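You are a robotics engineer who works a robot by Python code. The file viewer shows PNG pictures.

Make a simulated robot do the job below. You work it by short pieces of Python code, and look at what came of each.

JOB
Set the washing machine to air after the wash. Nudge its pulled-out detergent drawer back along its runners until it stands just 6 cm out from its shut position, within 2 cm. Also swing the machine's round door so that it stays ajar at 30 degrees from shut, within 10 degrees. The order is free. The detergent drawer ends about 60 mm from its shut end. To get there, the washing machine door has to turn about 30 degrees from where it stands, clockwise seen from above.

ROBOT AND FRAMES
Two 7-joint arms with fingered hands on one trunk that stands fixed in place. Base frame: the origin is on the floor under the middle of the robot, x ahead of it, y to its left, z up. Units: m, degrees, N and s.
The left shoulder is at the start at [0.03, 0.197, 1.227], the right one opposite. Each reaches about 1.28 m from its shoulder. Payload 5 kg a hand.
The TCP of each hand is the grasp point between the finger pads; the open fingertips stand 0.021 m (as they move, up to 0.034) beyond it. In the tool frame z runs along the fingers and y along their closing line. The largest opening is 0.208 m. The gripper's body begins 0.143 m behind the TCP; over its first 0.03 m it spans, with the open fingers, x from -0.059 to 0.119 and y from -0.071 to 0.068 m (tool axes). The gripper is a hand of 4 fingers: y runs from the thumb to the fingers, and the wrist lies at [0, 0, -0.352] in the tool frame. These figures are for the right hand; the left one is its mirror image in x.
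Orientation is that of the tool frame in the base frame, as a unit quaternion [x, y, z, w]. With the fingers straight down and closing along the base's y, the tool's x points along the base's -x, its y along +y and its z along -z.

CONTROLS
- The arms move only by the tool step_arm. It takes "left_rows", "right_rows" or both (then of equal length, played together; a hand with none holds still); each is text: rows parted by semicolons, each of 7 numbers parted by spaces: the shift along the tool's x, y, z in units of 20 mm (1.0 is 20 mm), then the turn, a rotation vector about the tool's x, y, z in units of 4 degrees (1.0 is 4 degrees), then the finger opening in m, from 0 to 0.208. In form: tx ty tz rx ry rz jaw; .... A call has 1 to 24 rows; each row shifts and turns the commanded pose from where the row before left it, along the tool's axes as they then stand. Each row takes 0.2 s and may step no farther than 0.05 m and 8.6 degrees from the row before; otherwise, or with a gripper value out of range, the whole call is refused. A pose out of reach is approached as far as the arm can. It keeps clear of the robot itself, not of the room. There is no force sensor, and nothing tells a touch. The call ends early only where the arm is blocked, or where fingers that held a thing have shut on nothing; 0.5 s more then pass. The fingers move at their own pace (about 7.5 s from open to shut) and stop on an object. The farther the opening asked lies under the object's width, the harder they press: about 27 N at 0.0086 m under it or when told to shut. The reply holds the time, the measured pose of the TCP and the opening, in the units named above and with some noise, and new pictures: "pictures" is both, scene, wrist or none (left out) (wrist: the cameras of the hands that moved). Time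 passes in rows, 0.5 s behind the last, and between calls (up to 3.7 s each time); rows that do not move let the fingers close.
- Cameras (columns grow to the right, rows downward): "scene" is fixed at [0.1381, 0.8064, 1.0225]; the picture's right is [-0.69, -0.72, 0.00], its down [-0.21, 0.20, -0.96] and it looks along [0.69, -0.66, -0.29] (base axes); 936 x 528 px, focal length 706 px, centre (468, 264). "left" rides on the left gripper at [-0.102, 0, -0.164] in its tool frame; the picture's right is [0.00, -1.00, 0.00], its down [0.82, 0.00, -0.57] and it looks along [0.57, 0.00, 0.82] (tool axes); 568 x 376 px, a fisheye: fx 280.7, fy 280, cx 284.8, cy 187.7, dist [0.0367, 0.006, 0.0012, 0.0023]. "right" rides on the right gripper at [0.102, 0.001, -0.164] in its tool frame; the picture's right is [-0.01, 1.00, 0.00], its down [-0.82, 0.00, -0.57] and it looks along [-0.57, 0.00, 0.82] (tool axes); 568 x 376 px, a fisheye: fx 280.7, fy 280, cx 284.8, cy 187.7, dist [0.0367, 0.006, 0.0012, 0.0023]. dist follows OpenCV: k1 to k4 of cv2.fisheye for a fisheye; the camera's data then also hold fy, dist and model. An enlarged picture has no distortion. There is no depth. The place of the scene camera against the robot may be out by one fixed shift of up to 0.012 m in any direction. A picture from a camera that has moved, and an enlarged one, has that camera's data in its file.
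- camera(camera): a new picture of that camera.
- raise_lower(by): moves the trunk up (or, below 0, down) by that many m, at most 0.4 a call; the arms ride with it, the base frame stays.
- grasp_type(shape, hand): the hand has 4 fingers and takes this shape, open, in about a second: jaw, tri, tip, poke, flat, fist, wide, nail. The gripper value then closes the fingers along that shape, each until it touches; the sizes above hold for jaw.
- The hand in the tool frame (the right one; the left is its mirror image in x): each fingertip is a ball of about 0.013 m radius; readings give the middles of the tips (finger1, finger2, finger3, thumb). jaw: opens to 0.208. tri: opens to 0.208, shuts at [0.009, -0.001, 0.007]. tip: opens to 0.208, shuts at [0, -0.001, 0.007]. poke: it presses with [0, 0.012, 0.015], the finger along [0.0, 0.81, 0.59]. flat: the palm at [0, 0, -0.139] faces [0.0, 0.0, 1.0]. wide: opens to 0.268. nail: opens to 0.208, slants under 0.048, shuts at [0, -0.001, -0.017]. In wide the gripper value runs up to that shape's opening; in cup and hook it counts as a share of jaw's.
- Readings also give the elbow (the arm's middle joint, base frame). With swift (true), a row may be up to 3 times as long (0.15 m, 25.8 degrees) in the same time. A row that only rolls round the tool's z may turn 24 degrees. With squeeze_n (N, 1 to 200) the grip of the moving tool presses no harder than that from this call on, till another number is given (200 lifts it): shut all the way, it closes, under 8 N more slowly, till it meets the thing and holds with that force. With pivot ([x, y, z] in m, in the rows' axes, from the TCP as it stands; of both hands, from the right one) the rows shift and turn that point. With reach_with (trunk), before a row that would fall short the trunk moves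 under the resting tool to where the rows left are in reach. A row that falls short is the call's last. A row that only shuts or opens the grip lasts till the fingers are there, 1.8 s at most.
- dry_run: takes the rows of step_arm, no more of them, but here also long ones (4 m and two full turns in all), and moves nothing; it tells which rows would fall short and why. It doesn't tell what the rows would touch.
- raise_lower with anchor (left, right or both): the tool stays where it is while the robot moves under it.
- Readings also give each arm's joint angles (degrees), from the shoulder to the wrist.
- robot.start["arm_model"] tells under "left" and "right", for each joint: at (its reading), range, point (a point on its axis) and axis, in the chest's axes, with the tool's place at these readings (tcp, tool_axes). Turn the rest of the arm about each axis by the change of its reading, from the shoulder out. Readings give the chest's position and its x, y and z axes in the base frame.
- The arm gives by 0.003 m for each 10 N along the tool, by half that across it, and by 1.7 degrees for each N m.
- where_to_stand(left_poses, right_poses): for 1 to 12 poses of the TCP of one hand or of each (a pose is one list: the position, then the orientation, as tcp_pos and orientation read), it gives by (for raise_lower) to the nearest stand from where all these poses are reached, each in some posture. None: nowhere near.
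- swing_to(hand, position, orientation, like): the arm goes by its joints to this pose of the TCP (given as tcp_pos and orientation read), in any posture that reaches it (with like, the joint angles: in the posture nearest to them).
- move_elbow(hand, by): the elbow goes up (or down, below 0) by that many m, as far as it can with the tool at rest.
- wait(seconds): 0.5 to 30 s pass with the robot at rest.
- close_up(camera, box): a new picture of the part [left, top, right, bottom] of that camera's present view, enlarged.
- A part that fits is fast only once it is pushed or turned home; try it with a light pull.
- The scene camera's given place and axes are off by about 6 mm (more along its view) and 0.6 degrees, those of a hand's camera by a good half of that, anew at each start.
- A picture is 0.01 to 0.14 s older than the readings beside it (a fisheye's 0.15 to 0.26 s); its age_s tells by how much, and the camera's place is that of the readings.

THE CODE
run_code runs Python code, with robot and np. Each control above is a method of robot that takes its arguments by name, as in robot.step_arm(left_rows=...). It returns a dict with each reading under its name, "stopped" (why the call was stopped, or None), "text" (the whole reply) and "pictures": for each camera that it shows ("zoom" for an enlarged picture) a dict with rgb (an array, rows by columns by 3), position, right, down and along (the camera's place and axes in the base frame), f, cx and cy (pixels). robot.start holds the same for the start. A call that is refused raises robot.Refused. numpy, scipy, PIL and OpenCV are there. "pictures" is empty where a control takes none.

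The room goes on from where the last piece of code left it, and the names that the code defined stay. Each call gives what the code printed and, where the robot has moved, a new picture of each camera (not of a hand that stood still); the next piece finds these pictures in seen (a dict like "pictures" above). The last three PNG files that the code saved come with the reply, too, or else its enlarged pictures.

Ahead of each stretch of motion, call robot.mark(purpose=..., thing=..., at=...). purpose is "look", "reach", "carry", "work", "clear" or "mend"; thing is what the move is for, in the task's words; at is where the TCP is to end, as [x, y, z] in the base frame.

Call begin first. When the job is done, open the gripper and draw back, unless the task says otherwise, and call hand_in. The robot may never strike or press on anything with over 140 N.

Request:
begin()

```text
The code runs in /workdir/runs/start0.
time: 0.0
left_tcp_pos: [0.6578, 0.5737, 0.9811]
left_orientation: [0.0, 1.0, 0.0, -0.001]
left_finger_gap: 0.2079
left_shape: jaw
left_fingertips: [[-0.0373, 0.1172, 0.0071], [-0.0002, 0.117, 0.0081], [0.037, 0.1168, 0.0077], [-0.0004, -0.1197, 0.006]]
left_joint angles: [17.7, 31.4, -13.3, 85.2, -13.0, 54.8, 68.1]
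left_elbow: [0.2971, 0.419, 1.5599]
right_tcp_pos: [0.747, -0.0911, 0.9816]
right_orientation: [0.0, 1.0, -0.001, -0.001]
right_finger_gap: 0.2081
right_shape: jaw
right_fingertips: [[0.0365, 0.1159, 0.0084], [0.0, 0.1167, 0.0093], [-0.037, 0.1159, 0.0091], [-0.0003, -0.1186, 0.0059]]
right_joint angles: [-9.0, 43.2, 2.8, 86.9, -26.1, 56.7, -63.1]
right_elbow: [0.3837, -0.2537, 1.5452]
trunk travel left (down, up): [-0.08, 0.41]
chest position: [0.0063, 0.0017, 1.2263]
chest axes: [[1.0, -0.0002, -0.0043], [0.0002, 1.0, -0.0016], [0.0043, 0.0016, 1.0]]
at 0 s; pictures: scene, right, left
```

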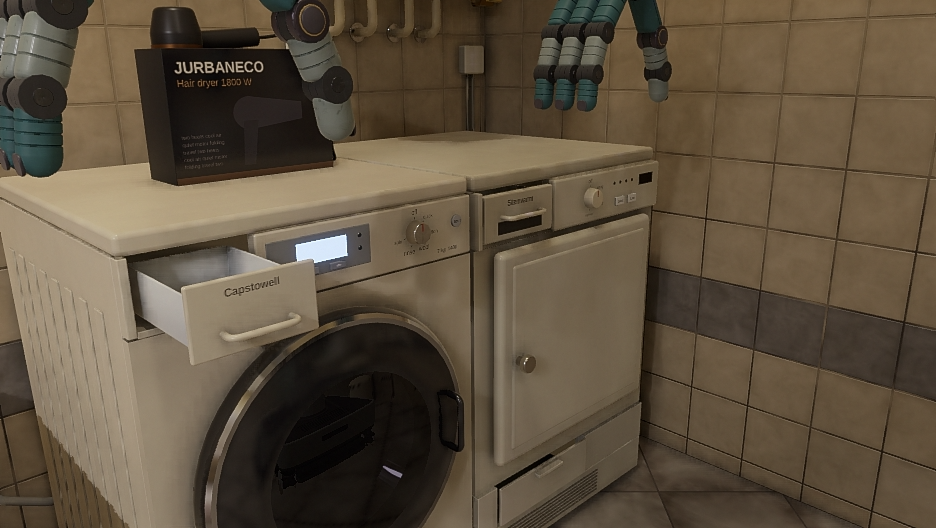

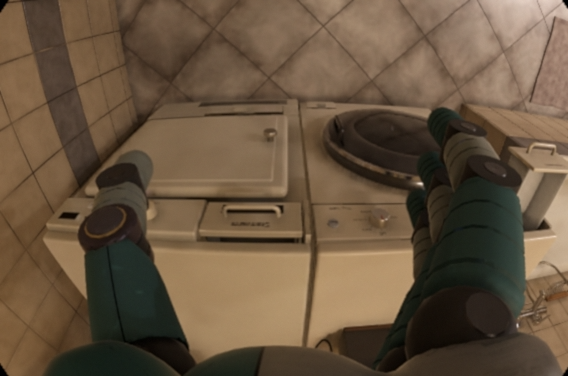

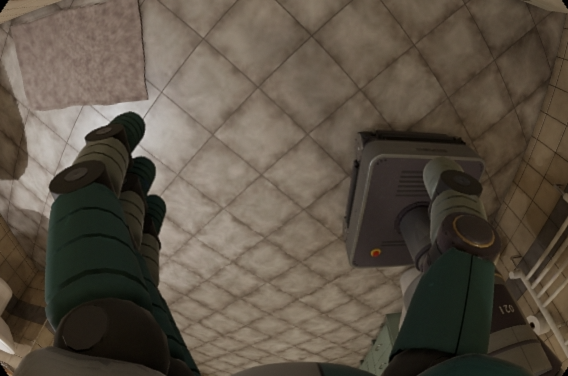

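```python
import json
from PIL import Image
s=robot.start
print(s.keys())
for k,p in s['pictures'].items():
    print(k,{a:(b if a!='rgb' else b.shape) for a,b in p.items()})
print(s['arm_model'])
r=robot.close_up(camera='scene',box=[160,280,520,528])
print(r['text'])
z=r['pictures']['zoom']; print({a:(b if a!='rgb' else b.shape) for a,b in z.items()})
Image.fromarray(z['rgb']).save('z1.png'); z1=z
r=robot.close_up(camera='scene',box=[100,200,400,400])
z2=r['pictures']['zoom'];Image.fromarray(z2['rgb']).save('z2.png')
r=robot.close_up(camera='right',box=[290,60,568,260])
z3=r['pictures']['zoom'];Image.fromarray(z3['rgb']).save('z3.png')
print({a:(b if a!='rgb' else b.shape) for a,b in z3.items()})
```

```text
dict_keys(['stopped', 'text', 'time', 'left_tcp_pos', 'left_orientation', 'left_finger_gap', 'left_shape', 'left_fingertips', 'left_joint angles', 'left_elbow', 'right_tcp_pos', 'right_orientation', 'right_finger_gap', 'right_shape', 'right_fingertips', 'right_joint angles', 'right_elbow', 'trunk travel left (down, up)', 'chest position', 'chest axes', 'pictures', 'arm_model'])
scene {'position': array([0.1381, 0.8064, 1.0225]), 'right': array([-0.6895, -0.7243,  0.    ]), 'down': array([-0.2088,  0.1987, -0.9576]), 'along': array([ 0.6936, -0.6602, -0.2883]), 'f': 706.2, 'cx': 468.0, 'cy': 264.0, 'age_s': 0.118, 'rgb': (528, 936, 3)}
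right {'position': array([ 0.6447, -0.0895,  1.1446]), 'right': array([ 5.1e-03,  1.0e+00, -2.0e-04]), 'down': array([ 0.8214, -0.0041,  0.5703]), 'along': array([ 0.5703, -0.0031, -0.8214]), 'f': 280.7, 'cx': 284.8, 'cy': 187.7, 'fy': 280.0, 'dist': array([0.0367, 0.006 , 0.0012, 0.0023]), 'model': 'fisheye', 'age_s': 0.253, 'rgb': (376, 568, 3)}
left {'position': array([0.7618, 0.5754, 1.1455]), 'right': array([ 0.0058, -1.    ,  0.0022]), 'down': array([-0.8199, -0.0035,  0.5726]), 'along': array([-0.5725, -0.0051, -0.8199]), 'f': 280.7, 'cx': 284.8, 'cy': 187.7, 'fy': 280.0, 'dist': array([0.0367, 0.006 , 0.0012, 0.0023]), 'model': 'fisheye', 'age_s': 0.245, 'rgb': (376, 568, 3)}
{'left': {'at': [17.71, 31.36, -13.26, 85.23, -13.02, 54.85, 68.12], 'range': [[-129.0, 129.0], [-84.0, 118.0], [-147.0, 147.0], [2.0, 147.0], [-164.0, 164.0], [-115.0, 115.0], [-172.0, 172.0]], 'point': [[0.0254, 0.1342, -0.1652], [0.0247, 0.195, 0.0021], [0.0954, 0.2582, 0.1099], [0.2916, 0.4173, 0.334], [0.418, 0.4784, 0.288], [0.6471, 0.5702, 0.117], [0.6477, 0.5704, 0.047]], 'axis': [[-0.004, 0.3414, 0.9399], [-0.3028, 0.8954, -0.3266], [-0.4925, -0.4404, -0.7507], [-0.4819, 0.8562, -0.1861], [-0.7632, -0.3057, 0.5693], [-0.3725, 0.928, -0.0009], [-0.0076, -0.0021, 1.0]], 'slides': [False, False, False, False, False, False, False], 'tcp': [0.6498, 0.5709, -0.2351], 'tool_axes': [[-1.0, 0.0003, -0.0076], [0.0003, 1.0, 0.0021], [0.0076, 0.0021, -1.0]]}, 'right': {'at': [-9.01, 43.21, 2.84, 86.85, -26.15, 56.72, -63.06], 'range': [[-129.0, 129.0], [-84.0, 118.0], [-147.0, 147.0], [2.0, 147.0], [-164.0, 164.0], [-115.0, 115.0], [-172.0, 172.0]], 'point': [[0.0254, -0.1375, -0.1656], [0.0247, -0.1988, 0.0015], [0.1213, -0.2204, 0.1054], [0.3775, -0.254, 0.3228], [0.5107, -0.2077, 0.2787], [0.7358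, -0.0937, 0.1159], [0.7363, -0.0936, 0.0459]], 'axis': [[0.004, 0.3444, -0.9388], [-0.1581, 0.9272, 0.3394], [0.6731, -0.1503, 0.7241], [-0.1937, 0.9091, 0.3687], [0.7496, 0.3796, -0.5422], [-0.4528, 0.8916, -0.0017], [0.0077, 0.002, -1.0]], 'slides': [False, False, False, False, False, False, False], 'tcp': [0.7385, -0.093, -0.2362], 'tool_axes': [[-1.0, 0.0002, -0.0077], [0.0002, 1.0, 0.0019], [0.0077, 0.002, -1.0]]}}
2.13 times; it has an f, cx and cy of its own
{'position': array([0.1381, 0.8064, 1.0225]), 'right': array([-0.6895, -0.7243,  0.    ]), 'down': array([-0.2088,  0.1987, -0.9576]), 'along': array([ 0.6936, -0.6602, -0.2883]), 'f': 1503.5, 'cx': 740.5, 'cy': -34.1, 'age_s': 0.118, 'rgb': (528, 936, 3)}
{'position': array([ 0.6447, -0.0895,  1.1446]), 'right': array([ 5.1e-03,  1.0e+00, -2.0e-04]), 'down': array([ 0.8214, -0.0041,  0.5703]), 'along': array([ 0.5703, -0.0031, -0.8214]), 'f': 360.6, 'cx': -6.9, 'cy': 344.8, 'age_s': 0.253, 'rgb': (568, 568, 3)}
at 0 s; pictures: z1.png, z2.png, z3.png
```

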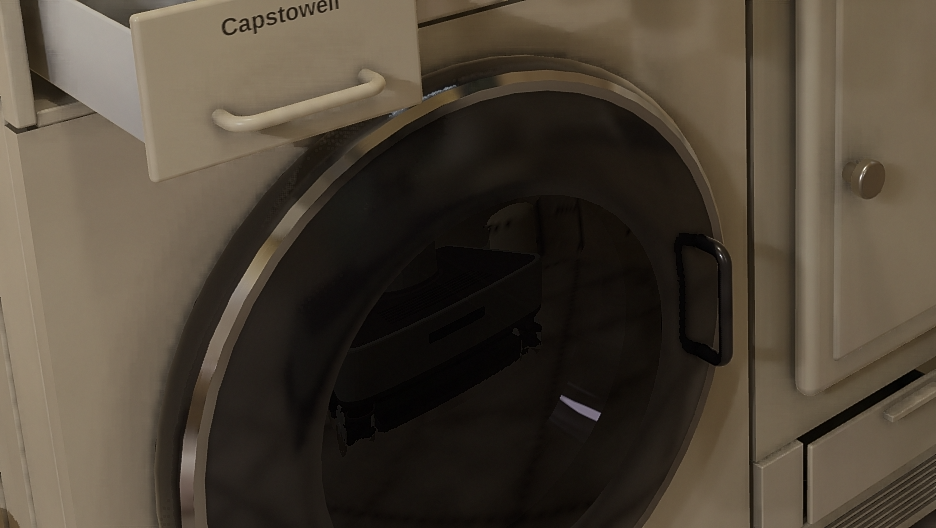

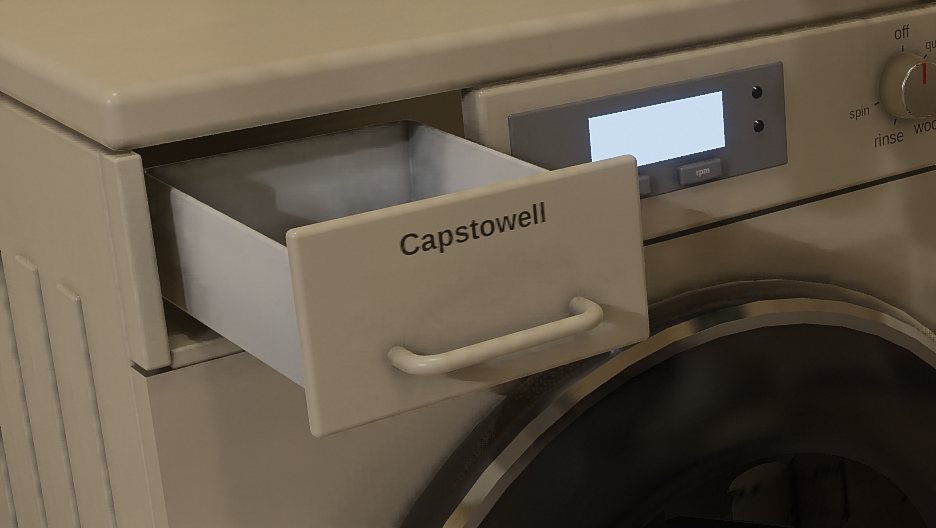

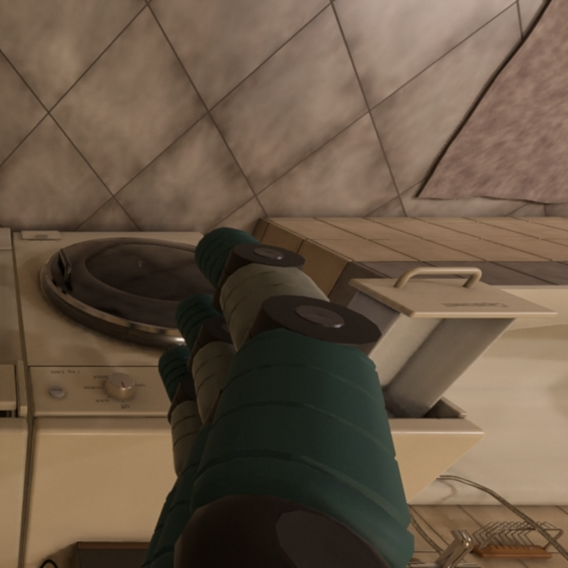

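```python
import cv2
def ray(p,u,v):
    if p.get('model')=='fisheye':
        K=np.array([[p['f'],0,p['cx']],[0,p['fy'],p['cy']],[0,0,1.]])
        x,y=cv2.fisheye.undistortPoints(np.array([[[u,v]]],float),K,np.array(p['dist']))[0,0]
    else:
        x=(u-p['cx'])/p['f'];y=(v-p['cy'])/p['f']
    d=x*np.array(p['right'])+y*np.array(p['down'])+np.array(p['along'])
    return np.array(p['position']),d/np.linalg.norm(d)
def tri(*rs):
    A=np.zeros((3,3));b=np.zeros(3)
    for o,d in rs:
        M=np.eye(3)-np.outer(d,d);A+=M;b+=M@o
    P=np.linalg.solve(A,b)
    return P,[float(np.linalg.norm(np.cross(P-o,d))) for o,d in rs]
def proj(p,P):
    P=np.array(P)-p['position'];c=np.array([P@p['right'],P@p['down'],P@p['along']])
    if p.get('model')=='fisheye':
        r=np.hypot(c[0],c[1]);th=np.arctan2(r,c[2]);k=p['dist']
        td=th*(1+k[0]*th**2+k[1]*th**4+k[2]*th**6+k[3]*th**8)
        return np.array([p['cx']+p['f']*td*c[0]/r,p['cy']+p['fy']*td*c[1]/r])
    return np.array([p['cx']+p['f']*c[0]/c[2],p['cy']+p['f']*c[1]/c[2]])
def onplane(r,ax,val):
    o,d=r;return o+d*(val-o[ax])/d[ax]
def zoom(cam,box,name):
    z=robot.close_up(camera=cam,box=box)['pictures']['zoom'];Image.fromarray(z['rgb']).save(name);return z
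za=zoom('scene',[400,370,500,470],'za.png')
zb=zoom('right',[305,95,385,175],'zb.png')
zc=zoom('right',[488,125,568,255],'zc.png')
np.set_printoptions(precision=4,suppress=True)
```

```text
at 0 s; pictures: za.png, zb.png, zc.png
```

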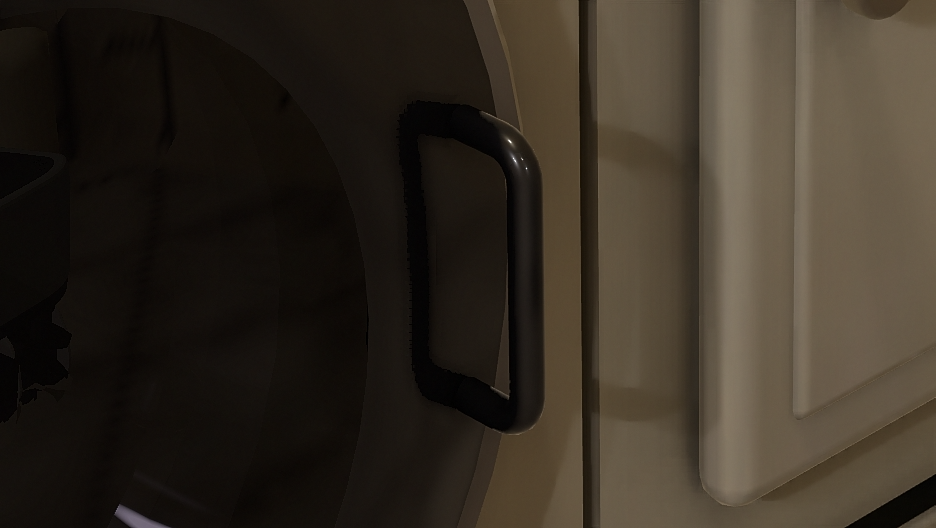

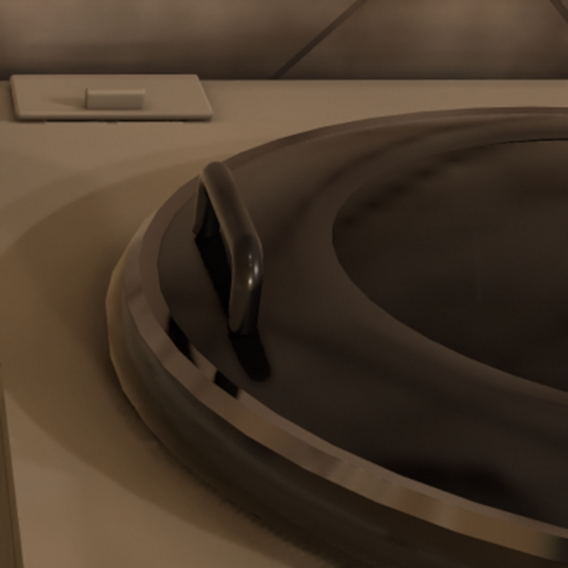

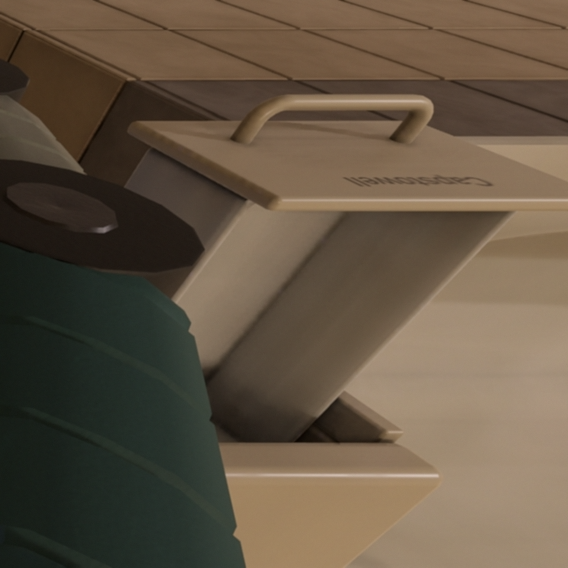

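```python
S=s['pictures']['scene'];R=s['pictures']['right']
def T(n,a,pa,b,pb):
    P,e=tri(ray(a,*pa),ray(b,*pb));print(n,P,np.round(e,4));return P
T('handle top corner',za,(515,150),zb,(248,255))
T('handle bot corner',za,(522,415),zb,(214,175))
T('foot top',za,(460,119),zb,(242,325))
T('foot bot',za,(462,390),zb,(205,228))
T('drawer top right',z2,(634,156),zc,(275,200))
T('drawer bot right',z2,(649,338),zc,(135,123))
T('drawer handle foot R',z2,(580,305),zc,(243,138))
T('drawer handle foot L',z2,(398,356),zc,(402,138))
T('top corner L',z2,(112,98),zc,(440,477))
T('strip bot L',z2,(168,366),zc,(345,392))
T('strip top L',z2,(137,153),zc,(401,431))
T('knob',S,(421,233),R,(380,215))
T('dryer knob',S,(528,364),R,(271,131))
T('top corner R',S,(466,180),R,(318,250))
T('button',S,(456,220),R,(334,222))
```

```text
handle top corner [0.9363 0.0637 0.4522] [0.0036 0.0036]
handle bot corner [0.9362 0.0638 0.3563] [0.0014 0.0014]
foot top [0.965  0.0636 0.4534] [0.0021 0.0021]
foot bot [0.9639 0.0638 0.3527] [0.0029 0.0029]
drawer top right [0.8501 0.3847 0.7869] [0.0014 0.0014]
drawer bot right [0.848  0.385  0.7001] [0.0021 0.0021]
drawer handle foot R [0.8449 0.4206 0.7267] [0.0021 0.0021]
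drawer handle foot L [0.8446 0.506  0.7272] [0.0027 0.0027]
top corner L [1.0123 0.5526 0.817 ] [0.005 0.005]
strip bot L [0.9989 0.5618 0.7214] [0.0347 0.0347]
strip top L [1.0009 0.5489 0.7925] [0.0045 0.0045]
knob [0.9933 0.0962 0.74  ] [0.0013 0.0013]
dryer knob [ 0.9453 -0.1254  0.453 ] [0.005 0.005]
top corner R [ 1.0192 -0.0307  0.8064] [0.0033 0.0033]
button [1.0073 0.005  0.7437] [0.0025 0.0025]
at 0 s; pictures: none, as the robot has not moved
```

```python
zd=zoom('right',[270,180,400,270],'zd.png')
ze=zoom('scene',[400,160,580,270],'ze.png')
zf=zoom('scene',[90,230,280,380],'zf.png')
```

```text
at 0 s; pictures: zd.png, ze.png, zf.png
```

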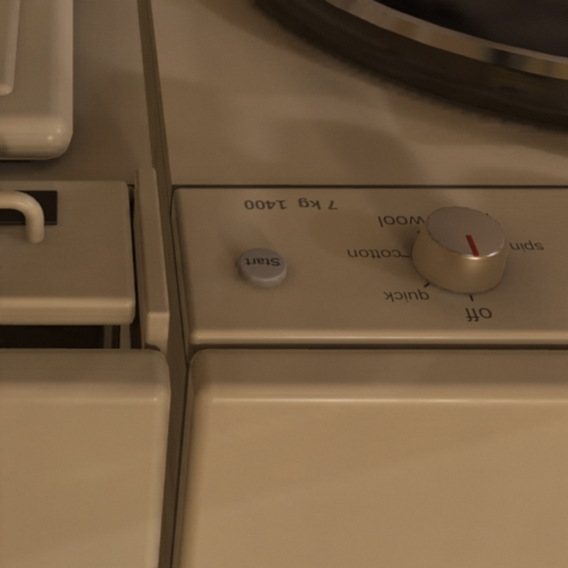

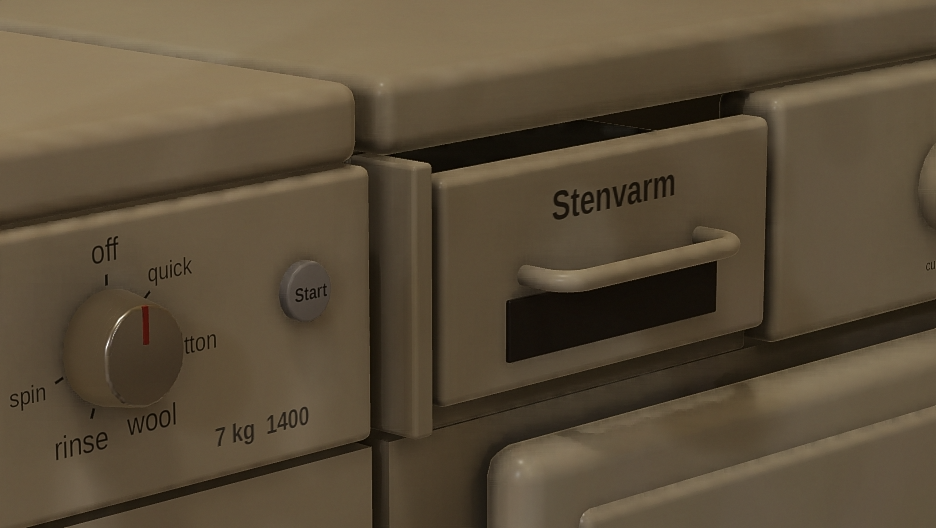

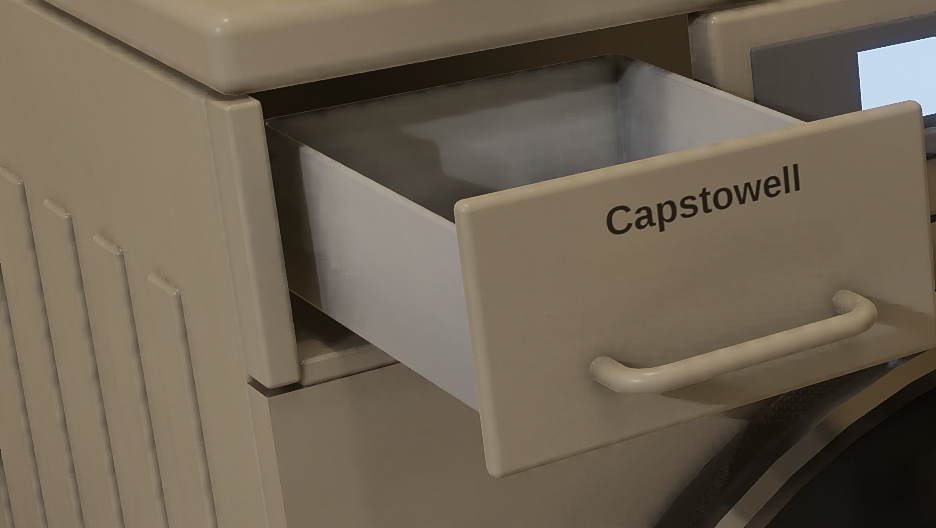

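```python
T('off tick',ze,(106,280),zd,(471,298))
T('spin tick',ze,(59,380),zd,(507,252))
T('7',ze,(220,437),zd,(334,205))
T('0 end',ze,(302,417),zd,(250,205))
T('panel top right',ze,(364,172),zd,(192,337))
T('panel bot right',ze,(368,437),zd,(178,189))
T('dryer strip top',ze,(424,167),zd,(157,316))
T('dryer strip bot',ze,(425,434),zd,(146,170))
T('dryer drawer TL',ze,(441,180),zd,(128,302))
T('dryer drawer BL',ze,(443,402),zd,(124,184))
for n,p in [('strip top',(250,101)),('panel top left',(714,20)),('dr TL',(462,206)),('dr TR',(916,104))]:
    print(n,[onplane(ray(zf,*p),2,z) for z in (0.785,0.79)])
print('panel top right',[onplane(ray(ze,364,172),2,z) for z in (0.785,0.79)])
for n,p in [('strip bot',(295,381)),('dr BL',(496,474))]:
    print(n,[onplane(ray(zf,*p),2,z) for z in (0.69,0.70)])
print('dr BR',[onplane(ray(z2,649,338),2,z) for z in (0.69,0.70)])
print('panel BR',[onplane(ray(ze,368,437),2,z) for z in (0.69,0.70)])
# door rim (inner edge of chrome) in z1
pts=[(207,500),(212,420),(232,345),(265,270),(310,207),(370,150),(440,111),(520,91),(580,93),(640,121),(690,175),(709,220),(712,380),(690,450),(655,510)]
from scipy.optimize import least_squares
for x in (0.96,0.97,0.98):
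    Q=np.array([onplane(ray(z1,*p),0,x)[1:] for p in pts])
    f=least_squares(lambda c:np.linalg.norm(Q-c[:2],axis=1)-c[2],[0.26,0.4,0.22]);print(x,f.x,np.abs(f.fun).max())
ptsb=[(160,260),(170,310),(215,370),(300,432),(420,490),(560,528),(180,205),(260,152),(400,120),(540,113)]
for x in (0.96,0.97,0.98):
    Q=np.array([onplane(ray(zb,*p),0,x)[1:] for p in ptsb])
    f=least_squares(lambda c:np.linalg.norm(Q-c[:2],axis=1)-c[2],[0.26,0.4,0.22]);print(x,f.x,np.abs(f.fun).max())
```

```text
off tick [1.0106 0.096  0.7625] [0.0001 0.0001]
spin tick [1.0075 0.1207 0.7332] [0.0011 0.0011]
7 [1.0093 0.0462 0.6974] [0.0005 0.0005]
0 end [1.0109 0.0046 0.696 ] [0.0012 0.0012]
panel top right [ 1.0179 -0.0325  0.7803] [0.0007 0.0007]
panel bot right [ 1.0125 -0.0304  0.6812] [0.0015 0.0015]
dryer strip top [ 1.0033 -0.0489  0.782 ] [0.0009 0.0009]
dryer strip bot [ 0.9996 -0.0475  0.6817] [0.0015 0.0015]
dryer drawer TL [ 1.0042 -0.0605  0.7743] [0.0025 0.0025]
dryer drawer BL [ 1.0015 -0.059   0.6914] [0.0018 0.0018]
strip top [array([1.01  , 0.5462, 0.785 ]), array([0.9917, 0.5517, 0.79  ])]
panel top left [array([1.003 , 0.3791, 0.785 ]), array([0.9848, 0.3881, 0.79  ])]
dr TL [array([0.8504, 0.5395, 0.785 ]), array([0.8354, 0.5452, 0.79  ])]
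dr TR [array([0.8508, 0.3842, 0.785 ]), array([0.8358, 0.3931, 0.79  ])]
panel top right [array([ 1.0032, -0.0178,  0.785 ]), array([ 0.985 , -0.0004,  0.79  ])]
strip bot [array([0.9895, 0.5511, 0.69  ]), array([0.9639, 0.5588, 0.7   ])]
dr BL [array([0.8679, 0.5326, 0.69  ]), array([0.846 , 0.5409, 0.7   ])]
dr BR [array([0.8655, 0.373 , 0.69  ]), array([0.8436, 0.386 , 0.7   ])]
panel BR [array([ 0.9933, -0.0104,  0.69  ]), array([0.9675, 0.0142, 0.7   ])]
0.96 [0.2707 0.4065 0.2278] 0.007719287363180283
0.97 [0.2642 0.3991 0.2306] 0.007813209083849887
0.98 [0.2576 0.3916 0.2334] 0.007907129603968804
0.96 [0.2612 0.4277 0.2299] 0.0026969948139740074
0.97 [0.2723 0.4049 0.2372] 0.0027825330952336302
0.98 [0.2834 0.3822 0.2445] 0.00286806985051255
at 0 s; pictures: none, as the robot has not moved
```

```python
from scipy.spatial.transform import Rotation as Rot, Slerp
def ori(tilt,yaw=0):
    t=np.radians(tilt)
    z=np.array([np.cos(t),0,-np.sin(t)]);y=np.array([0,1.,0]);x=np.cross(y,z)
    return Rot.from_euler('z',yaw,degrees=True)*Rot.from_matrix(np.c_[x,y,z])
def rows_from(p0,R0,poses):
    out=[];p=np.array(p0,float);Rr=R0
    for P,Q,g in poses:
        t=Rr.inv().apply(np.array(P)-p)/0.02;r=np.degrees((Rr.inv()*Q).as_rotvec())/4
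        out.append(' '.join('%.4f'%v for v in [*t,*r,g]));p=np.array(P,float);Rr=Q
    return '; '.join(out)
def ease(n,a=0.25):
    t=(np.arange(n)+0.5)/n;v=np.minimum(1,np.minimum(t,1-t)/a+0.1);return np.cumsum(v)/v.sum()
def bez(cp,ss):
    from math import comb
    cp=np.array(cp,float);n=len(cp)-1;u=np.linspace(0,1,400)
    C=sum(comb(n,i)*(u**i*(1-u)**(n-i))[:,None]*cp[i] for i in range(n+1))
    L=np.r_[0,np.cumsum(np.linalg.norm(np.diff(C,axis=0),axis=1))]
    return np.array([[np.interp(x*L[-1],L,C[:,k]) for k in range(3)] for x in ss])
def path(cp,R0,R1,n,g):
    ss=np.clip(ease(n),0,1);P=bez(cp,ss);sl=Slerp([0,1],Rot.concatenate([R0,R1]))
    return [(P[i],sl(ss[i]),g) for i in range(n)]
p0=np.array(s['left_tcp_pos']);R0=Rot.from_quat(s['left_orientation'])
for tilt in (30,35,40,45):
    A=path([p0,[0.70,0.48,0.80],[0.785,0.463,0.775]],R0,ori(tilt),12,0.05)
    B=[(np.array([0.92,0.463,0.775]),ori(tilt),0.05),(np.array([0.82,0.40,0.74]),ori(tilt),0.05),(np.array([0.85,0.05,0.43]),ori(tilt,8),0.05),(np.array([0.94,0.064,0.405]),ori(tilt,8),0.05),(np.array([0.82,0.095,0.405]),ori(tilt,-7),0.05),(np.array([0.72,0.156,0.405]),ori(tilt,-22),0.05)]
    print(tilt,robot.dry_run(left_rows=rows_from(p0,R0,A+B))['text'])
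    print(robot.where_to_stand(left_poses=[[*map(float,b[0]),*map(float,b[1].as_quat())] for b in B])['text'])
```

```text
30 left hand would fall short: row 16 (row 16: joint 2 at its end (1 is at the shoulder); short by 0.012 m and 0.0 degrees; another posture of the arm reaches the last pose; with reach_with the robot looks for a place from which the rows are in reach)
left fingertips at the last pose, as now bent (base frame): [[0.788, 0.254, 0.436], [0.771, 0.261, 0.404], [0.754, 0.268, 0.372], [0.68, 0.042, 0.405]]
by: None
35 every row is in reach
left fingertips at the last pose, as now bent (base frame): [[0.79, 0.253, 0.433], [0.771, 0.261, 0.403], [0.751, 0.269, 0.373], [0.68, 0.042, 0.404]]
by: None
40 every row is in reach
left fingertips at the last pose, as now bent (base frame): [[0.792, 0.252, 0.431], [0.77, 0.261, 0.403], [0.748, 0.27, 0.374], [0.68, 0.042, 0.404]]
by: None
45 every row is in reach
left fingertips at the last pose, as now bent (base frame): [[0.794, 0.252, 0.428], [0.77, 0.262, 0.402], [0.746, 0.271, 0.376], [0.68, 0.042, 0.403]]
by: None
at 0 s; pictures: scene
```

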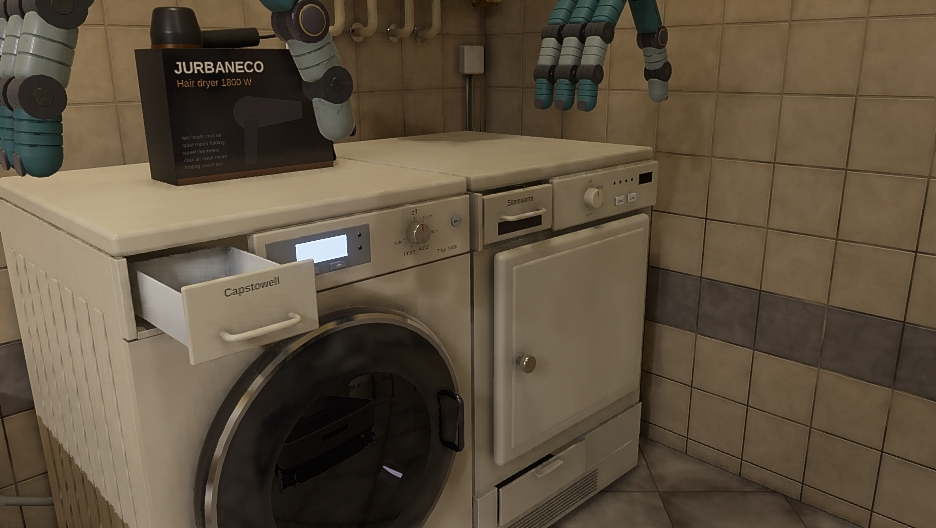

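```python
for b in B:
    r=robot.where_to_stand(left_poses=[[*map(float,b[0]),*map(float,b[1].as_quat())]]);print(b[0],{k:v for k,v in r.items() if k!='pictures'})
r=robot.where_to_stand(left_poses=[[*map(float,p0),*map(float,R0.as_quat())]]);print(r['text'])
pr=np.array(s['right_tcp_pos']);Rr0=Rot.from_quat(s['right_orientation'])
for tilt in (35,40):
    A=path([p0,[0.70,0.48,0.80],[0.785,0.463,0.775]],R0,ori(tilt),12,0.05)
    B=[(np.array([0.92,0.463,0.775]),ori(tilt),0.05),(np.array([0.82,0.40,0.74]),ori(tilt),0.05),(np.array([0.85,0.05,0.43]),ori(tilt,8),0.05),(np.array([0.94,0.064,0.405]),ori(tilt,8),0.05),(np.array([0.96,0.064,0.395]),ori(tilt,8),0.05),(np.array([0.98,0.064,0.385]),ori(tilt,8),0.05),(np.array([1.0,0.064,0.375]),ori(tilt,8),0.05)]
    print(tilt,robot.dry_run(left_rows=rows_from(p0,R0,A+B))['text'])
    print(tilt,robot.dry_run(right_rows=rows_from(pr,Rr0,B[2:]))['text'])
```

```text
[0.92  0.463 0.775] {'stopped': None, 'text': 'by: 0.0', 'by': 0.0}
[0.82 0.4  0.74] {'stopped': None, 'text': 'by: 0.0', 'by': 0.0}
[0.85 0.05 0.43] {'stopped': None, 'text': 'by: 0.0', 'by': 0.0}
[0.94  0.064 0.405] {'stopped': None, 'text': 'by: None', 'by': None}
[0.82  0.095 0.405] {'stopped': None, 'text': 'by: 0.0', 'by': 0.0}
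[0.72  0.156 0.405] {'stopped': None, 'text': 'by: 0.0', 'by': 0.0}
by: 0.0
35 left hand would fall short: row 17, 18, 19 (row 17: joint 2 at its end (1 is at the shoulder); short by 0.016 m and 0.0 degrees; no clear posture reaches the last pose from here; with reach_with the robot looks for a place from which the rows are in reach)
left fingertips at the last pose, as now bent (base frame): [[1.012, 0.183, 0.404], [0.991, 0.18, 0.373], [0.97, 0.177, 0.343], [1.022, -0.055, 0.375]]
35 right hand would fall short: row 2, 3, 4, 5 (row 2: joint 2 at its end (1 is at the shoulder); short by 0.009 m and 0.0 degrees; no clear posture reaches the last pose from here; with reach_with the robot looks for a place from which the rows are in reach)
right fingertips at the last pose, as now bent (base frame): [[0.971, 0.178, 0.342], [0.991, 0.181, 0.373], [1.012, 0.184, 0.403], [1.022, -0.052, 0.374]]
40 left hand would fall short: row 17, 18, 19 (row 17: joint 2 at its end (1 is at the shoulder); short by 0.003 m and 0.0 degrees; no clear posture reaches the last pose from here; with reach_with the robot looks for a place from which the rows are in reach)
left fingertips at the last pose, as now bent (base frame): [[1.014, 0.183, 0.402], [0.99, 0.18, 0.373], [0.967, 0.176, 0.345], [1.022, -0.055, 0.375]]
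40 right hand would fall short: row 3, 4, 5 (row 3: joint 2 at its end (1 is at the shoulder); short by 0.019 m and 0.0 degrees; no clear posture reaches the last pose from here; with reach_with the robot looks for a place from which the rows are in reach)
right fingertips at the last pose, as now bent (base frame): [[0.967, 0.178, 0.344], [0.991, 0.181, 0.372], [1.014, 0.184, 0.4], [1.021, -0.052, 0.374]]
at 0 s; pictures: scene
```

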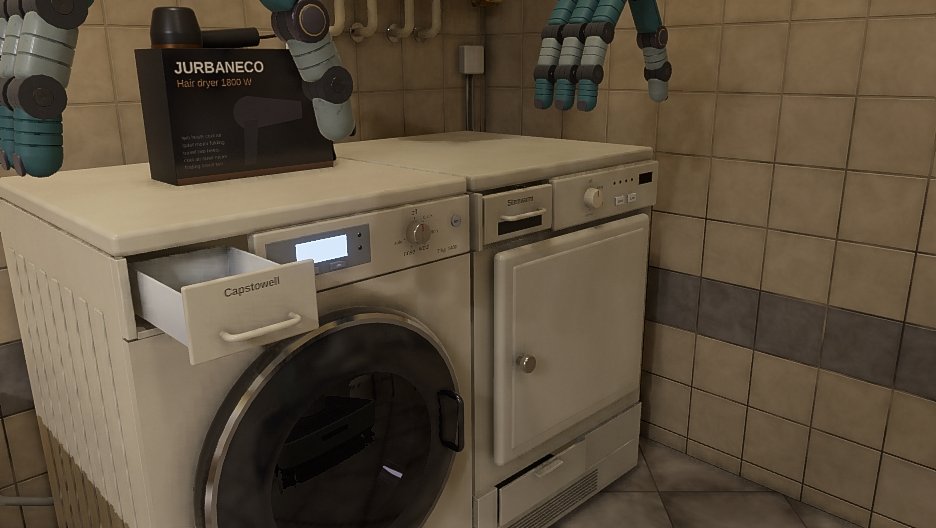

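```python
AM=s['arm_model']
def fk(side,q,chest):
    m=AM[side];Rt=np.eye(3);tt=np.zeros(3);pts=[]
    for i in range(7):
        a=np.array(m['axis'][i]);a/=np.linalg.norm(a);p=np.array(m['point'][i])
        pts.append(Rt@p+tt)
        Ri=Rot.from_rotvec(a*np.radians(q[i]-m['at'][i])).as_matrix()
        tt=tt+Rt@(p-Ri@p);Rt=Rt@Ri
    C=np.array(s['chest axes']).T
    return C@(Rt@np.array(m['tcp'])+tt)+chest,Rot.from_matrix(C@Rt@np.array(m['tool_axes']).T),[C@p+chest for p in pts]
def ik(side,P,Q,q0,chest):
    rg=np.array(AM[side]['range'])
    def f(q):
        p,r,_=fk(side,q,chest);return np.r_[(p-P)*100,(r.inv()*Q).as_rotvec()*30,(q-q0)*0.002]
    r=least_squares(f,np.clip(q0,rg[:,0]+.01,rg[:,1]-.01),bounds=(rg[:,0],rg[:,1]));return r.x,np.linalg.norm(r.fun[:3])/100
ch=np.array(s['chest position'])
print(fk('left',s['left_joint angles'],ch)[0])
for tilt,dz in ((35,0),(35,-0.07),(30,-0.07),(40,0)):
    c=ch+[0,0,dz];q=np.array(s['left_joint angles'])
    A=path([p0,[0.70,0.48,0.80],[0.785,0.463,0.775]],R0,ori(tilt),12,0.05)
    B=[(np.array([0.92,0.463,0.775]),ori(tilt),0.05),(np.array([0.82,0.40,0.74]),ori(tilt),0.05),(np.array([0.85,0.05,0.43]),ori(tilt,8),0.05),(np.array([0.94,0.064,0.405]),ori(tilt,8),0.05),(np.array([0.82,0.095,0.405]),ori(tilt,-7),0.05),(np.array([0.72,0.156,0.405]),ori(tilt,-22),0.05)]
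    print(tilt,dz)
    for i,(P,Q,g) in enumerate(A+B):
        q,e=ik('left',P,Q,q,c)
        if i>=11 or (dz==0 and tilt==35): print(P,np.round(q),round(e,4),fk('left',q,c)[2][3])
```

```text
[0.6555 0.5724 0.9872]
35 0
[0.6594 0.5702 0.9744] [ 18.  32. -13.  86. -13.  52.  68.] 0.0 [0.3012 0.4213 1.5557]
[0.6631 0.5625 0.9595] [ 19.  31. -13.  90. -12.  46.  68.] 0.0 [0.294  0.4234 1.5601]
[0.6696 0.5505 0.9363] [ 20.  30. -11.  96. -11.  36.  67.] 0.0 [0.2857 0.4282 1.5632]
[0.6775 0.5376 0.9118] [ 23.  30.  -9. 102. -10.  25.  65.] 0.0 [0.2806 0.4366 1.5611]
[0.6865 0.5249 0.8876] [ 26.  30.  -6. 107.  -8.  15.  63.] 0.0 [0.2783 0.4505 1.5524]
[0.6971 0.5124 0.8639] [ 32.  32.  -0. 110.  -9.   4.  62.] 0.0 [0.2777 0.4712 1.5356]
[0.7095 0.5002 0.841 ] [ 37.  35.   5. 113. -11.  -6.  61.] 0.0 [0.2799 0.4949 1.5108]
[0.7244 0.4885 0.8193] [ 41.  39.   9. 114. -14. -16.  62.] 0.0 [0.2865 0.5167 1.4794]
[0.7424 0.4777 0.7997] [ 44.  44.  11. 115. -18. -24.  62.] 0.0 [0.2961 0.5351 1.4426]
[0.7628 0.469  0.7846] [ 46.  48.  13. 113. -21. -32.  62.] 0.0 [0.3058 0.5488 1.4051]
[0.7779 0.4646 0.7774] [ 47.  51.  14. 112. -23. -36.  62.] 0.0 [0.3115 0.5557 1.3806]
[0.785 0.463 0.775] [ 47.  53.  14. 111. -24. -37.  62.] 0.0 [0.3138 0.5583 1.3699]
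[0.92  0.463 0.775] [ 39.  59.  14.  92. -20. -25.  63.] 0.0 [0.3722 0.5184 1.3326]
[0.82 0.4  0.74] [ 40.  59.  12. 108. -17. -41.  59.] 0.0 [0.3675 0.5223 1.3356]
[0.85 0.05 0.43] [ 18. 110.  19.  65.   6. -57.  47.] 0.0 [0.4485 0.2388 0.9939]
[0.94  0.064 0.405] [ 12. 118.  15.  39.  13. -39.  46.] 0.0 [0.4282 0.1721 0.9587]
[0.82  0.095 0.405] [ 24. 106.   8.  70. -14. -49.  57.] 0.0 [0.4438 0.3021 1.006 ]
[0.72  0.156 0.405] [ 32.  99.  -1.  81. -39. -51.  66.] 0.0 [0.4247 0.3898 1.0315]
35 -0.07
[0.785 0.463 0.775] [ 48.  45.  17. 115. -21. -33.  61.] 0.0 [0.2864 0.5513 1.3576]
[0.92  0.463 0.775] [ 39.  52.  16.  96. -15. -22.  61.] 0.0 [0.3528 0.5155 1.3181]
[0.82 0.4  0.74] [ 39.  51.  14. 113. -13. -38.  58.] 0.0 [0.3454 0.5183 1.3269]
[0.85 0.05 0.43] [ 16. 102.  18.  77.  10. -62.  47.] 0.0 [0.4766 0.2581 0.9891]
[0.94  0.064 0.405] [ 14. 107.  19.  57.  13. -47.  43.] 0.0 [0.4661 0.223  0.9559]
[0.82  0.095 0.405] [ 26.  98.  13.  83. -11. -52.  50.] 0.0 [0.4571 0.3413 0.9896]
[0.72  0.156 0.405] [ 35.  91.   4.  93. -37. -50.  58.] 0.0 [0.4233 0.4347 1.0155]
30 -0.07
[0.785 0.463 0.775] [ 53.  48.  21. 116. -25. -39.  60.] 0.0 [0.2757 0.573  1.3292]
[0.92  0.463 0.775] [ 44.  55.  20.  97. -20. -28.  60.] 0.0 [0.3417 0.5376 1.2925]
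[0.82 0.4  0.74] [ 45.  54.  18. 113. -18. -44.  56.] 0.0 [0.3335 0.5441 1.2944]
[0.85 0.05 0.43] [ 21. 106.  22.  76.   1. -66.  44.] 0.0 [0.456  0.2749 0.948 ]
[0.94  0.064 0.405] [ 18. 111.  23.  55.   3. -52.  43.] 0.0 [0.4482 0.2323 0.9223]
[0.82  0.095 0.405] [ 29. 101.  15.  81. -18. -56.  50.] 0.0 [0.4383 0.3537 0.9573]
[0.72  0.156 0.405] [ 38.  94.   4.  90. -43. -54.  60.] 0.0 [0.4093 0.4406 0.9898]
40 0
[0.785 0.463 0.775] [ 43.  50.  11. 110. -20. -31.  63.] 0.0 [0.325 0.538 1.395]
[0.92  0.463 0.775] [ 35.  57.  11.  90. -16. -19.  64.] 0.0 [0.3835 0.4979 1.3541]
[0.82 0.4  0.74] [ 35.  56.   8. 107. -13. -35.  61.] 0.0 [0.3799 0.4977 1.3642]
[0.85 0.05 0.43] [ 13. 107.  14.  67.  15. -52.  48.] 0.0 [0.4677 0.2233 1.0294]
[0.94  0.064 0.405] [ 11. 115.  15.  41.  21. -35.  40.] 0.0 [0.4411 0.177  0.9785]
[0.82  0.095 0.405] [ 25. 104.  12.  72.  -9. -44.  50.] 0.0 [0.4478 0.3146 1.02  ]
[0.72  0.156 0.405] [ 36.  97.   5.  84. -36. -43.  57.] 0.0 [0.4153 0.4167 1.0417]
at 0 s; pictures: none, as the robot has not moved
```

```python
P1=np.array([0.79,0.463,0.773]);Q1=ori(35)
robot.mark(purpose='reach',thing='detergent drawer',at=list(map(float,P1)))
r=robot.raise_lower(by=-0.07);print(r['stopped'],r['left_tcp_pos'],r['chest position'])
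r=robot.grasp_type(shape='tip',hand='left');print(r['text'])
pc=np.array(r['left_tcp_pos']);Rc=Rot.from_quat(r['left_orientation'])
A=path([pc,[0.70,0.475,0.785],P1],Rc,Q1,14,0.05)
rows=rows_from(pc,Rc,A)
d=robot.dry_run(left_rows=rows);print(d['text'])
if 'every row is in reach' in d['text']:
    r=robot.step_arm(left_rows=rows);print(r['text']);pc,Rc=P1,Q1
```

```text
None [0.658, 0.5727, 0.9135] [0.0042, 0.0014, 1.1562]
time: 2.3
left_tcp_pos: [0.6583, 0.5732, 0.9109]
left_orientation: [0.0, 1.0, 0.0, -0.001]
left_finger_gap: 0.208
left_shape: tip
left_fingertips: [[-0.0373, 0.1618, -0.0171], [-0.0002, 0.117, 0.0081], [0.0369, 0.1625, -0.0173], [-0.0004, -0.1197, 0.006]]
left_joint angles: [17.7, 31.4, -13.2, 85.1, -13.0, 54.9, 68.1]
left_elbow: [0.301, 0.4188, 1.49]
right_tcp_pos: [0.747, -0.0901, 0.9119]
right_orientation: [0.0, 1.0, -0.001, -0.001]
right_finger_gap: 0.2081
right_shape: jaw
right_fingertips: [[0.0365, 0.1159, 0.0084], [0.0, 0.1167, 0.0093], [-0.037, 0.1159, 0.0091], [-0.0003, -0.1186, 0.0059]]
right_joint angles: [-9.0, 43.3, 2.9, 86.8, -26.2, 56.8, -63.0]
right_elbow: [0.383, -0.2505, 1.4784]
trunk travel left (down, up): [-0.01, 0.48]
chest position: [0.0047, 0.0016, 1.1559]
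chest axes: [[1.0, 0.0, -0.0043], [0.0, 1.0, -0.0015], [0.0043, 0.0015, 1.0]]
every row is in reach
left fingertips at the last pose, as now bent (base frame): [[0.796, 0.625, 0.816], [0.796, 0.58, 0.772], [0.754, 0.625, 0.756], [0.794, 0.343, 0.773]]
time: 6.3
left_tcp_pos: [0.788, 0.4637, 0.7752]
left_orientation: [-0.001, 0.887, 0.002, 0.462]
left_finger_gap: 0.0503
left_shape: tip
left_fingertips: [[-0.0372, 0.164, -0.0199], [0.0004, 0.0368, 0.0086], [0.0369, 0.1642, -0.0209], [-0.0001, -0.04, 0.0049]]
left_joint angles: [49.3, 44.7, 19.4, 115.7, -18.9, -33.1, 58.5]
left_elbow: [0.2786, 0.5569, 1.3555]
right_tcp_pos: [0.747, -0.0901, 0.9118]
right_orientation: [0.0, 1.0, -0.001, -0.001]
right_finger_gap: 0.2081
right_shape: jaw
right_fingertips: [[0.0365, 0.1159, 0.0084], [0.0, 0.1167, 0.0093], [-0.037, 0.1159, 0.0091], [-0.0003, -0.1186, 0.0059]]
right_joint angles: [-9.0, 43.3, 2.9, 86.7, -26.2, 56.9, -63.0]
right_elbow: [0.3827, -0.2519, 1.4746]
left joints allow a turn about the tool's z of: [350.0, -250.0]
trunk travel left (down, up): [-0.01, 0.48]
chest position: [0.0044, 0.0016, 1.1559]
chest axes: [[1.0, 0.0, -0.0041], [0.0, 1.0, -0.0015], [0.0041, 0.0015, 1.0]]
at 6 s; pictures: scene, right, left
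```

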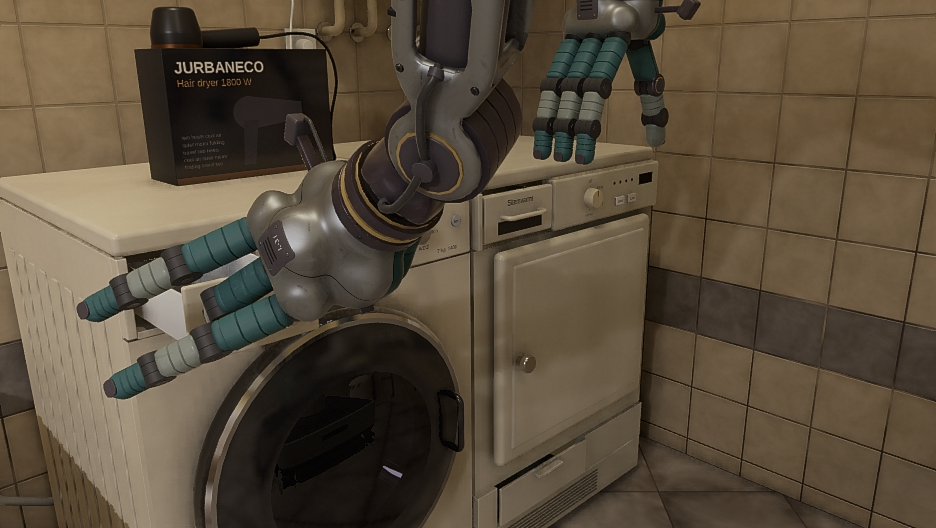

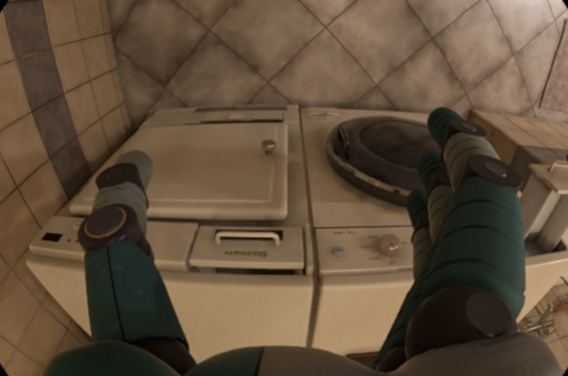

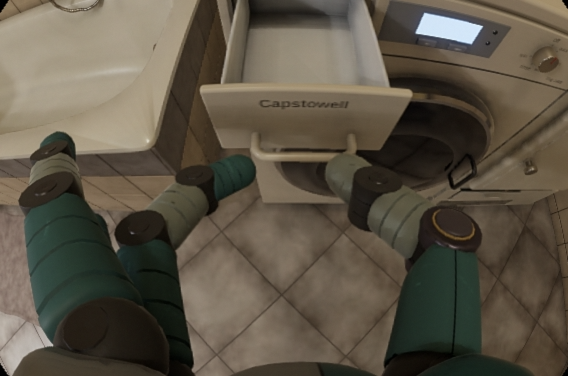

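```python
L1=seen['left'];R1=seen['right'];S1=seen['scene']
zg=zoom('left',[190,0,430,200],'zg.png')
zh=zoom('left',[360,0,568,200],'zh.png')
zi=zoom('right',[500,145,568,285],'zi.png')
print(L1['position'])
tips=Rot.from_quat(r['left_orientation']).apply(r['left_fingertips'])+r['left_tcp_pos'];print(tips)
print([proj(zg,t) for t in tips])
```

```text
[0.7133 0.465  0.9534]
[[0.7924 0.6276 0.8175]
 [0.7947 0.5005 0.77  ]
 [0.7491 0.6278 0.7574]
 [0.7922 0.4237 0.7724]]
[array([-343.7138,  397.8738]), array([121.7229, 460.7959]), array([-226.4761,  585.4705]), array([328.0857, 465.8999])]
at 6 s; pictures: zg.png, zh.png, zi.png
```

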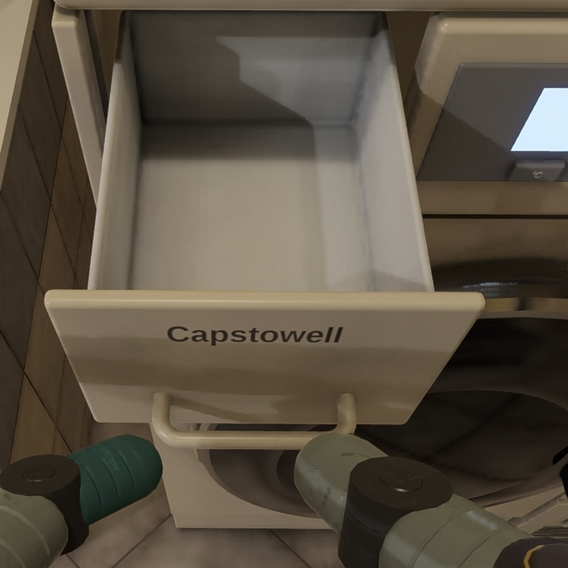

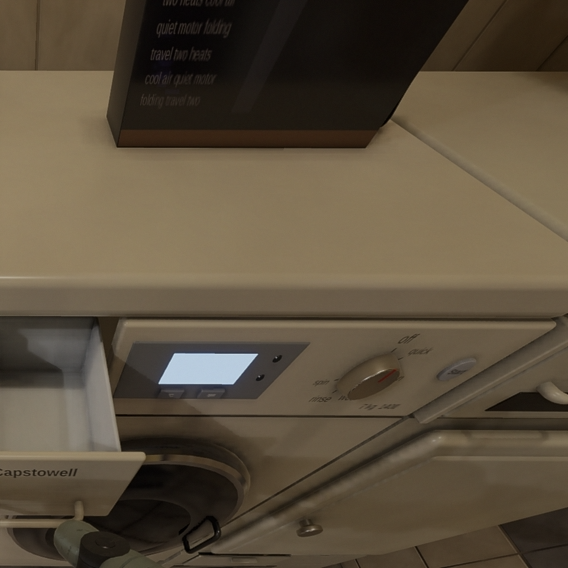

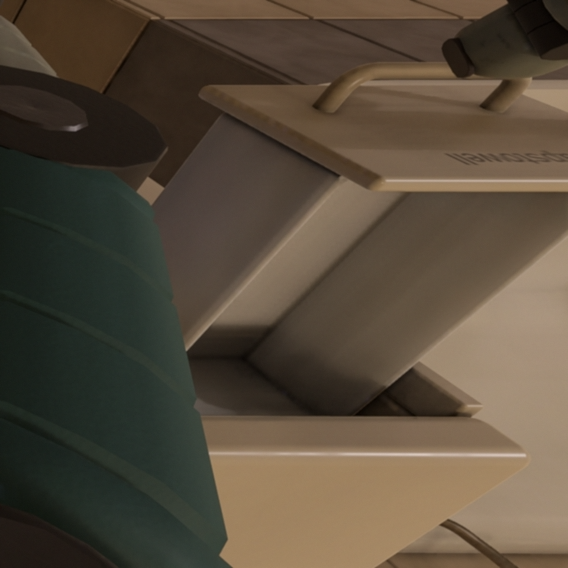

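```python
obs={
'dTR':[('s',z2,634,158),('r',zc,275,199),('l',zg,483,304),('r',zi,380,180)],
'dTL':[('s',zf,464,208),('l',zg,47,302)],
'dBR':[('s',z2,649,338),('r',zc,135,123),('l',zg,406,423),('r',zi,207,87)],
'dBL':[('s',zf,496,474),('l',zg,97,421)],
'fR':[('s',z2,580,305),('r',zc,243,138),('l',zg,346,400),('r',zi,326,106)],
'fL':[('s',z2,398,356),('r',zc,402,138),('l',zg,161,399),('r',zi,494,107)],
'sTO':[('s',zf,232,105),('l',zg,53,14),('r',zc,401,431),('r',zi,481,405)],
'sTI':[('s',zf,258,101),('l',zg,74,14),('r',zc,385,431),('r',zi,465,405)],
'sBO':[('s',zf,271,386),('r',zc,345,392),('r',zi,418,363)],
'pTL':[('s',zf,714,20),('l',zg,443,24)],
'wTL':[('s',zf,858,52),('l',zg,544,88)],
'wTR':[('s',z2,721,91),('l',zh,258,354)],
'wBR':[('s',z2,725,147),('l',zh,233,384)],
'kTL':[('s',z2,509,115),('l',zg,461,64)],
'off':[('s',ze,104,250),('r',zd,478,315),('l',zh,408,339)],
'spin':[('s',ze,59,380),('r',zd,507,252)],
'start':[('s',ze,311,292),('r',zd,264,265),('l',zh,458,370)],
'7':[('s',ze,220,437),('r',zd,334,205),('l',zh,362,407)],
'pTR':[('s',ze,364,172),('r',zd,192,337),('l',zh,553,325)],
'pBR':[('s',ze,368,437),('r',zd,178,189),('l',zh,411,414)],
'hT':[('s',za,515,150),('r',zb,248,255)],
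'hB':[('s',za,522,415),('r',zb,214,175)],
'hfT':[('s',za,460,119),('r',zb,242,325)],
'hfB':[('s',za,462,390),('r',zb,205,228)],
}
def corr(p,e):
    M=np.c_[p['right'],p['down'],p['along']];M2=M@Rot.from_rotvec(e[3:]).as_matrix()
    q=dict(p);q['position']=np.array(p['position'])+M@e[:3];q['right'],q['down'],q['along']=M2.T;return q
def BA(obs,known=[]):
    names=list(obs);X0=np.array([tri(*[ray(p,u,v) for c,p,u,v in obs[n]])[0] for n in names])
    sg={'s':np.r_[[.008]*3,[.007]*3],'r':np.r_[[.003]*3,[.004]*3],'l':np.r_[[.003]*3,[.004]*3]}
    def f(x):
        E={c:x[6*i:6*i+6] for i,c in enumerate('srl')};X=x[18:].reshape(-1,3);res=[E[c]/sg[c] for c in 'srl']
        for n,P in zip(names,X):
            for c,p,u,v in obs[n]:
                res.append((proj(corr(p,E[c]),P)-[u,v])/max(2,p['f']*0.0015))
        for c,p,u,v,P,sd in known: res.append((proj(corr(p,E[c]),P)-[u,v])/sd)
        return np.concatenate(res)
    o=least_squares(f,np.r_[np.zeros(18),X0.ravel()])
    E={c:o.x[6*i:6*i+6] for i,c in enumerate('srl')};X=dict(zip(names,o.x[18:].reshape(-1,3)))
    print('rms',np.sqrt(np.mean(o.fun**2)),np.abs(o.fun).max());return E,X
E,X=BA(obs);print(E)
for n in X:print(n,X[n])
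```

```text
rms 3.0672466063125756 24.48426710098782
{'s': array([ 0.0237, -0.0009, -0.0166,  0.0108, -0.004 ,  0.0331]), 'r': array([ 0.0006,  0.0014,  0.0018,  0.0008, -0.0051, -0.0051]), 'l': array([-0.0002, -0.0017,  0.0006, -0.0045,  0.0039,  0.0035])}
dTR [0.8456 0.3676 0.7962]
dTL [0.8433 0.5247 0.8007]
dBR [0.8438 0.3678 0.7112]
dBL [0.8438 0.5263 0.7135]
fR [0.8417 0.4036 0.7363]
fL [0.8428 0.4895 0.7355]
sTO [1.0006 0.5382 0.7998]
sTI [1.0006 0.5292 0.7997]
sBO [0.999  0.556  0.7453]
pTL [0.9805 0.3697 0.8093]
wTL [0.9769 0.3136 0.7862]
wTR [0.9814 0.2274 0.783 ]
wBR [0.9853 0.2245 0.7494]
kTL [0.9763 0.3573 0.7967]
off [0.9933 0.0849 0.7905]
spin [0.991  0.1086 0.7522]
start [ 0.9882 -0.0034  0.7639]
7 [0.9923 0.0372 0.7169]
pTR [ 0.996  -0.038   0.8005]
pBR [ 0.9918 -0.0367  0.7053]
hT [0.929  0.0551 0.4657]
hB [0.9318 0.0562 0.3683]
hfT [0.9574 0.0553 0.468 ]
hfB [0.9583 0.056  0.3656]
at 6 s; pictures: none, as the robot has not moved
```

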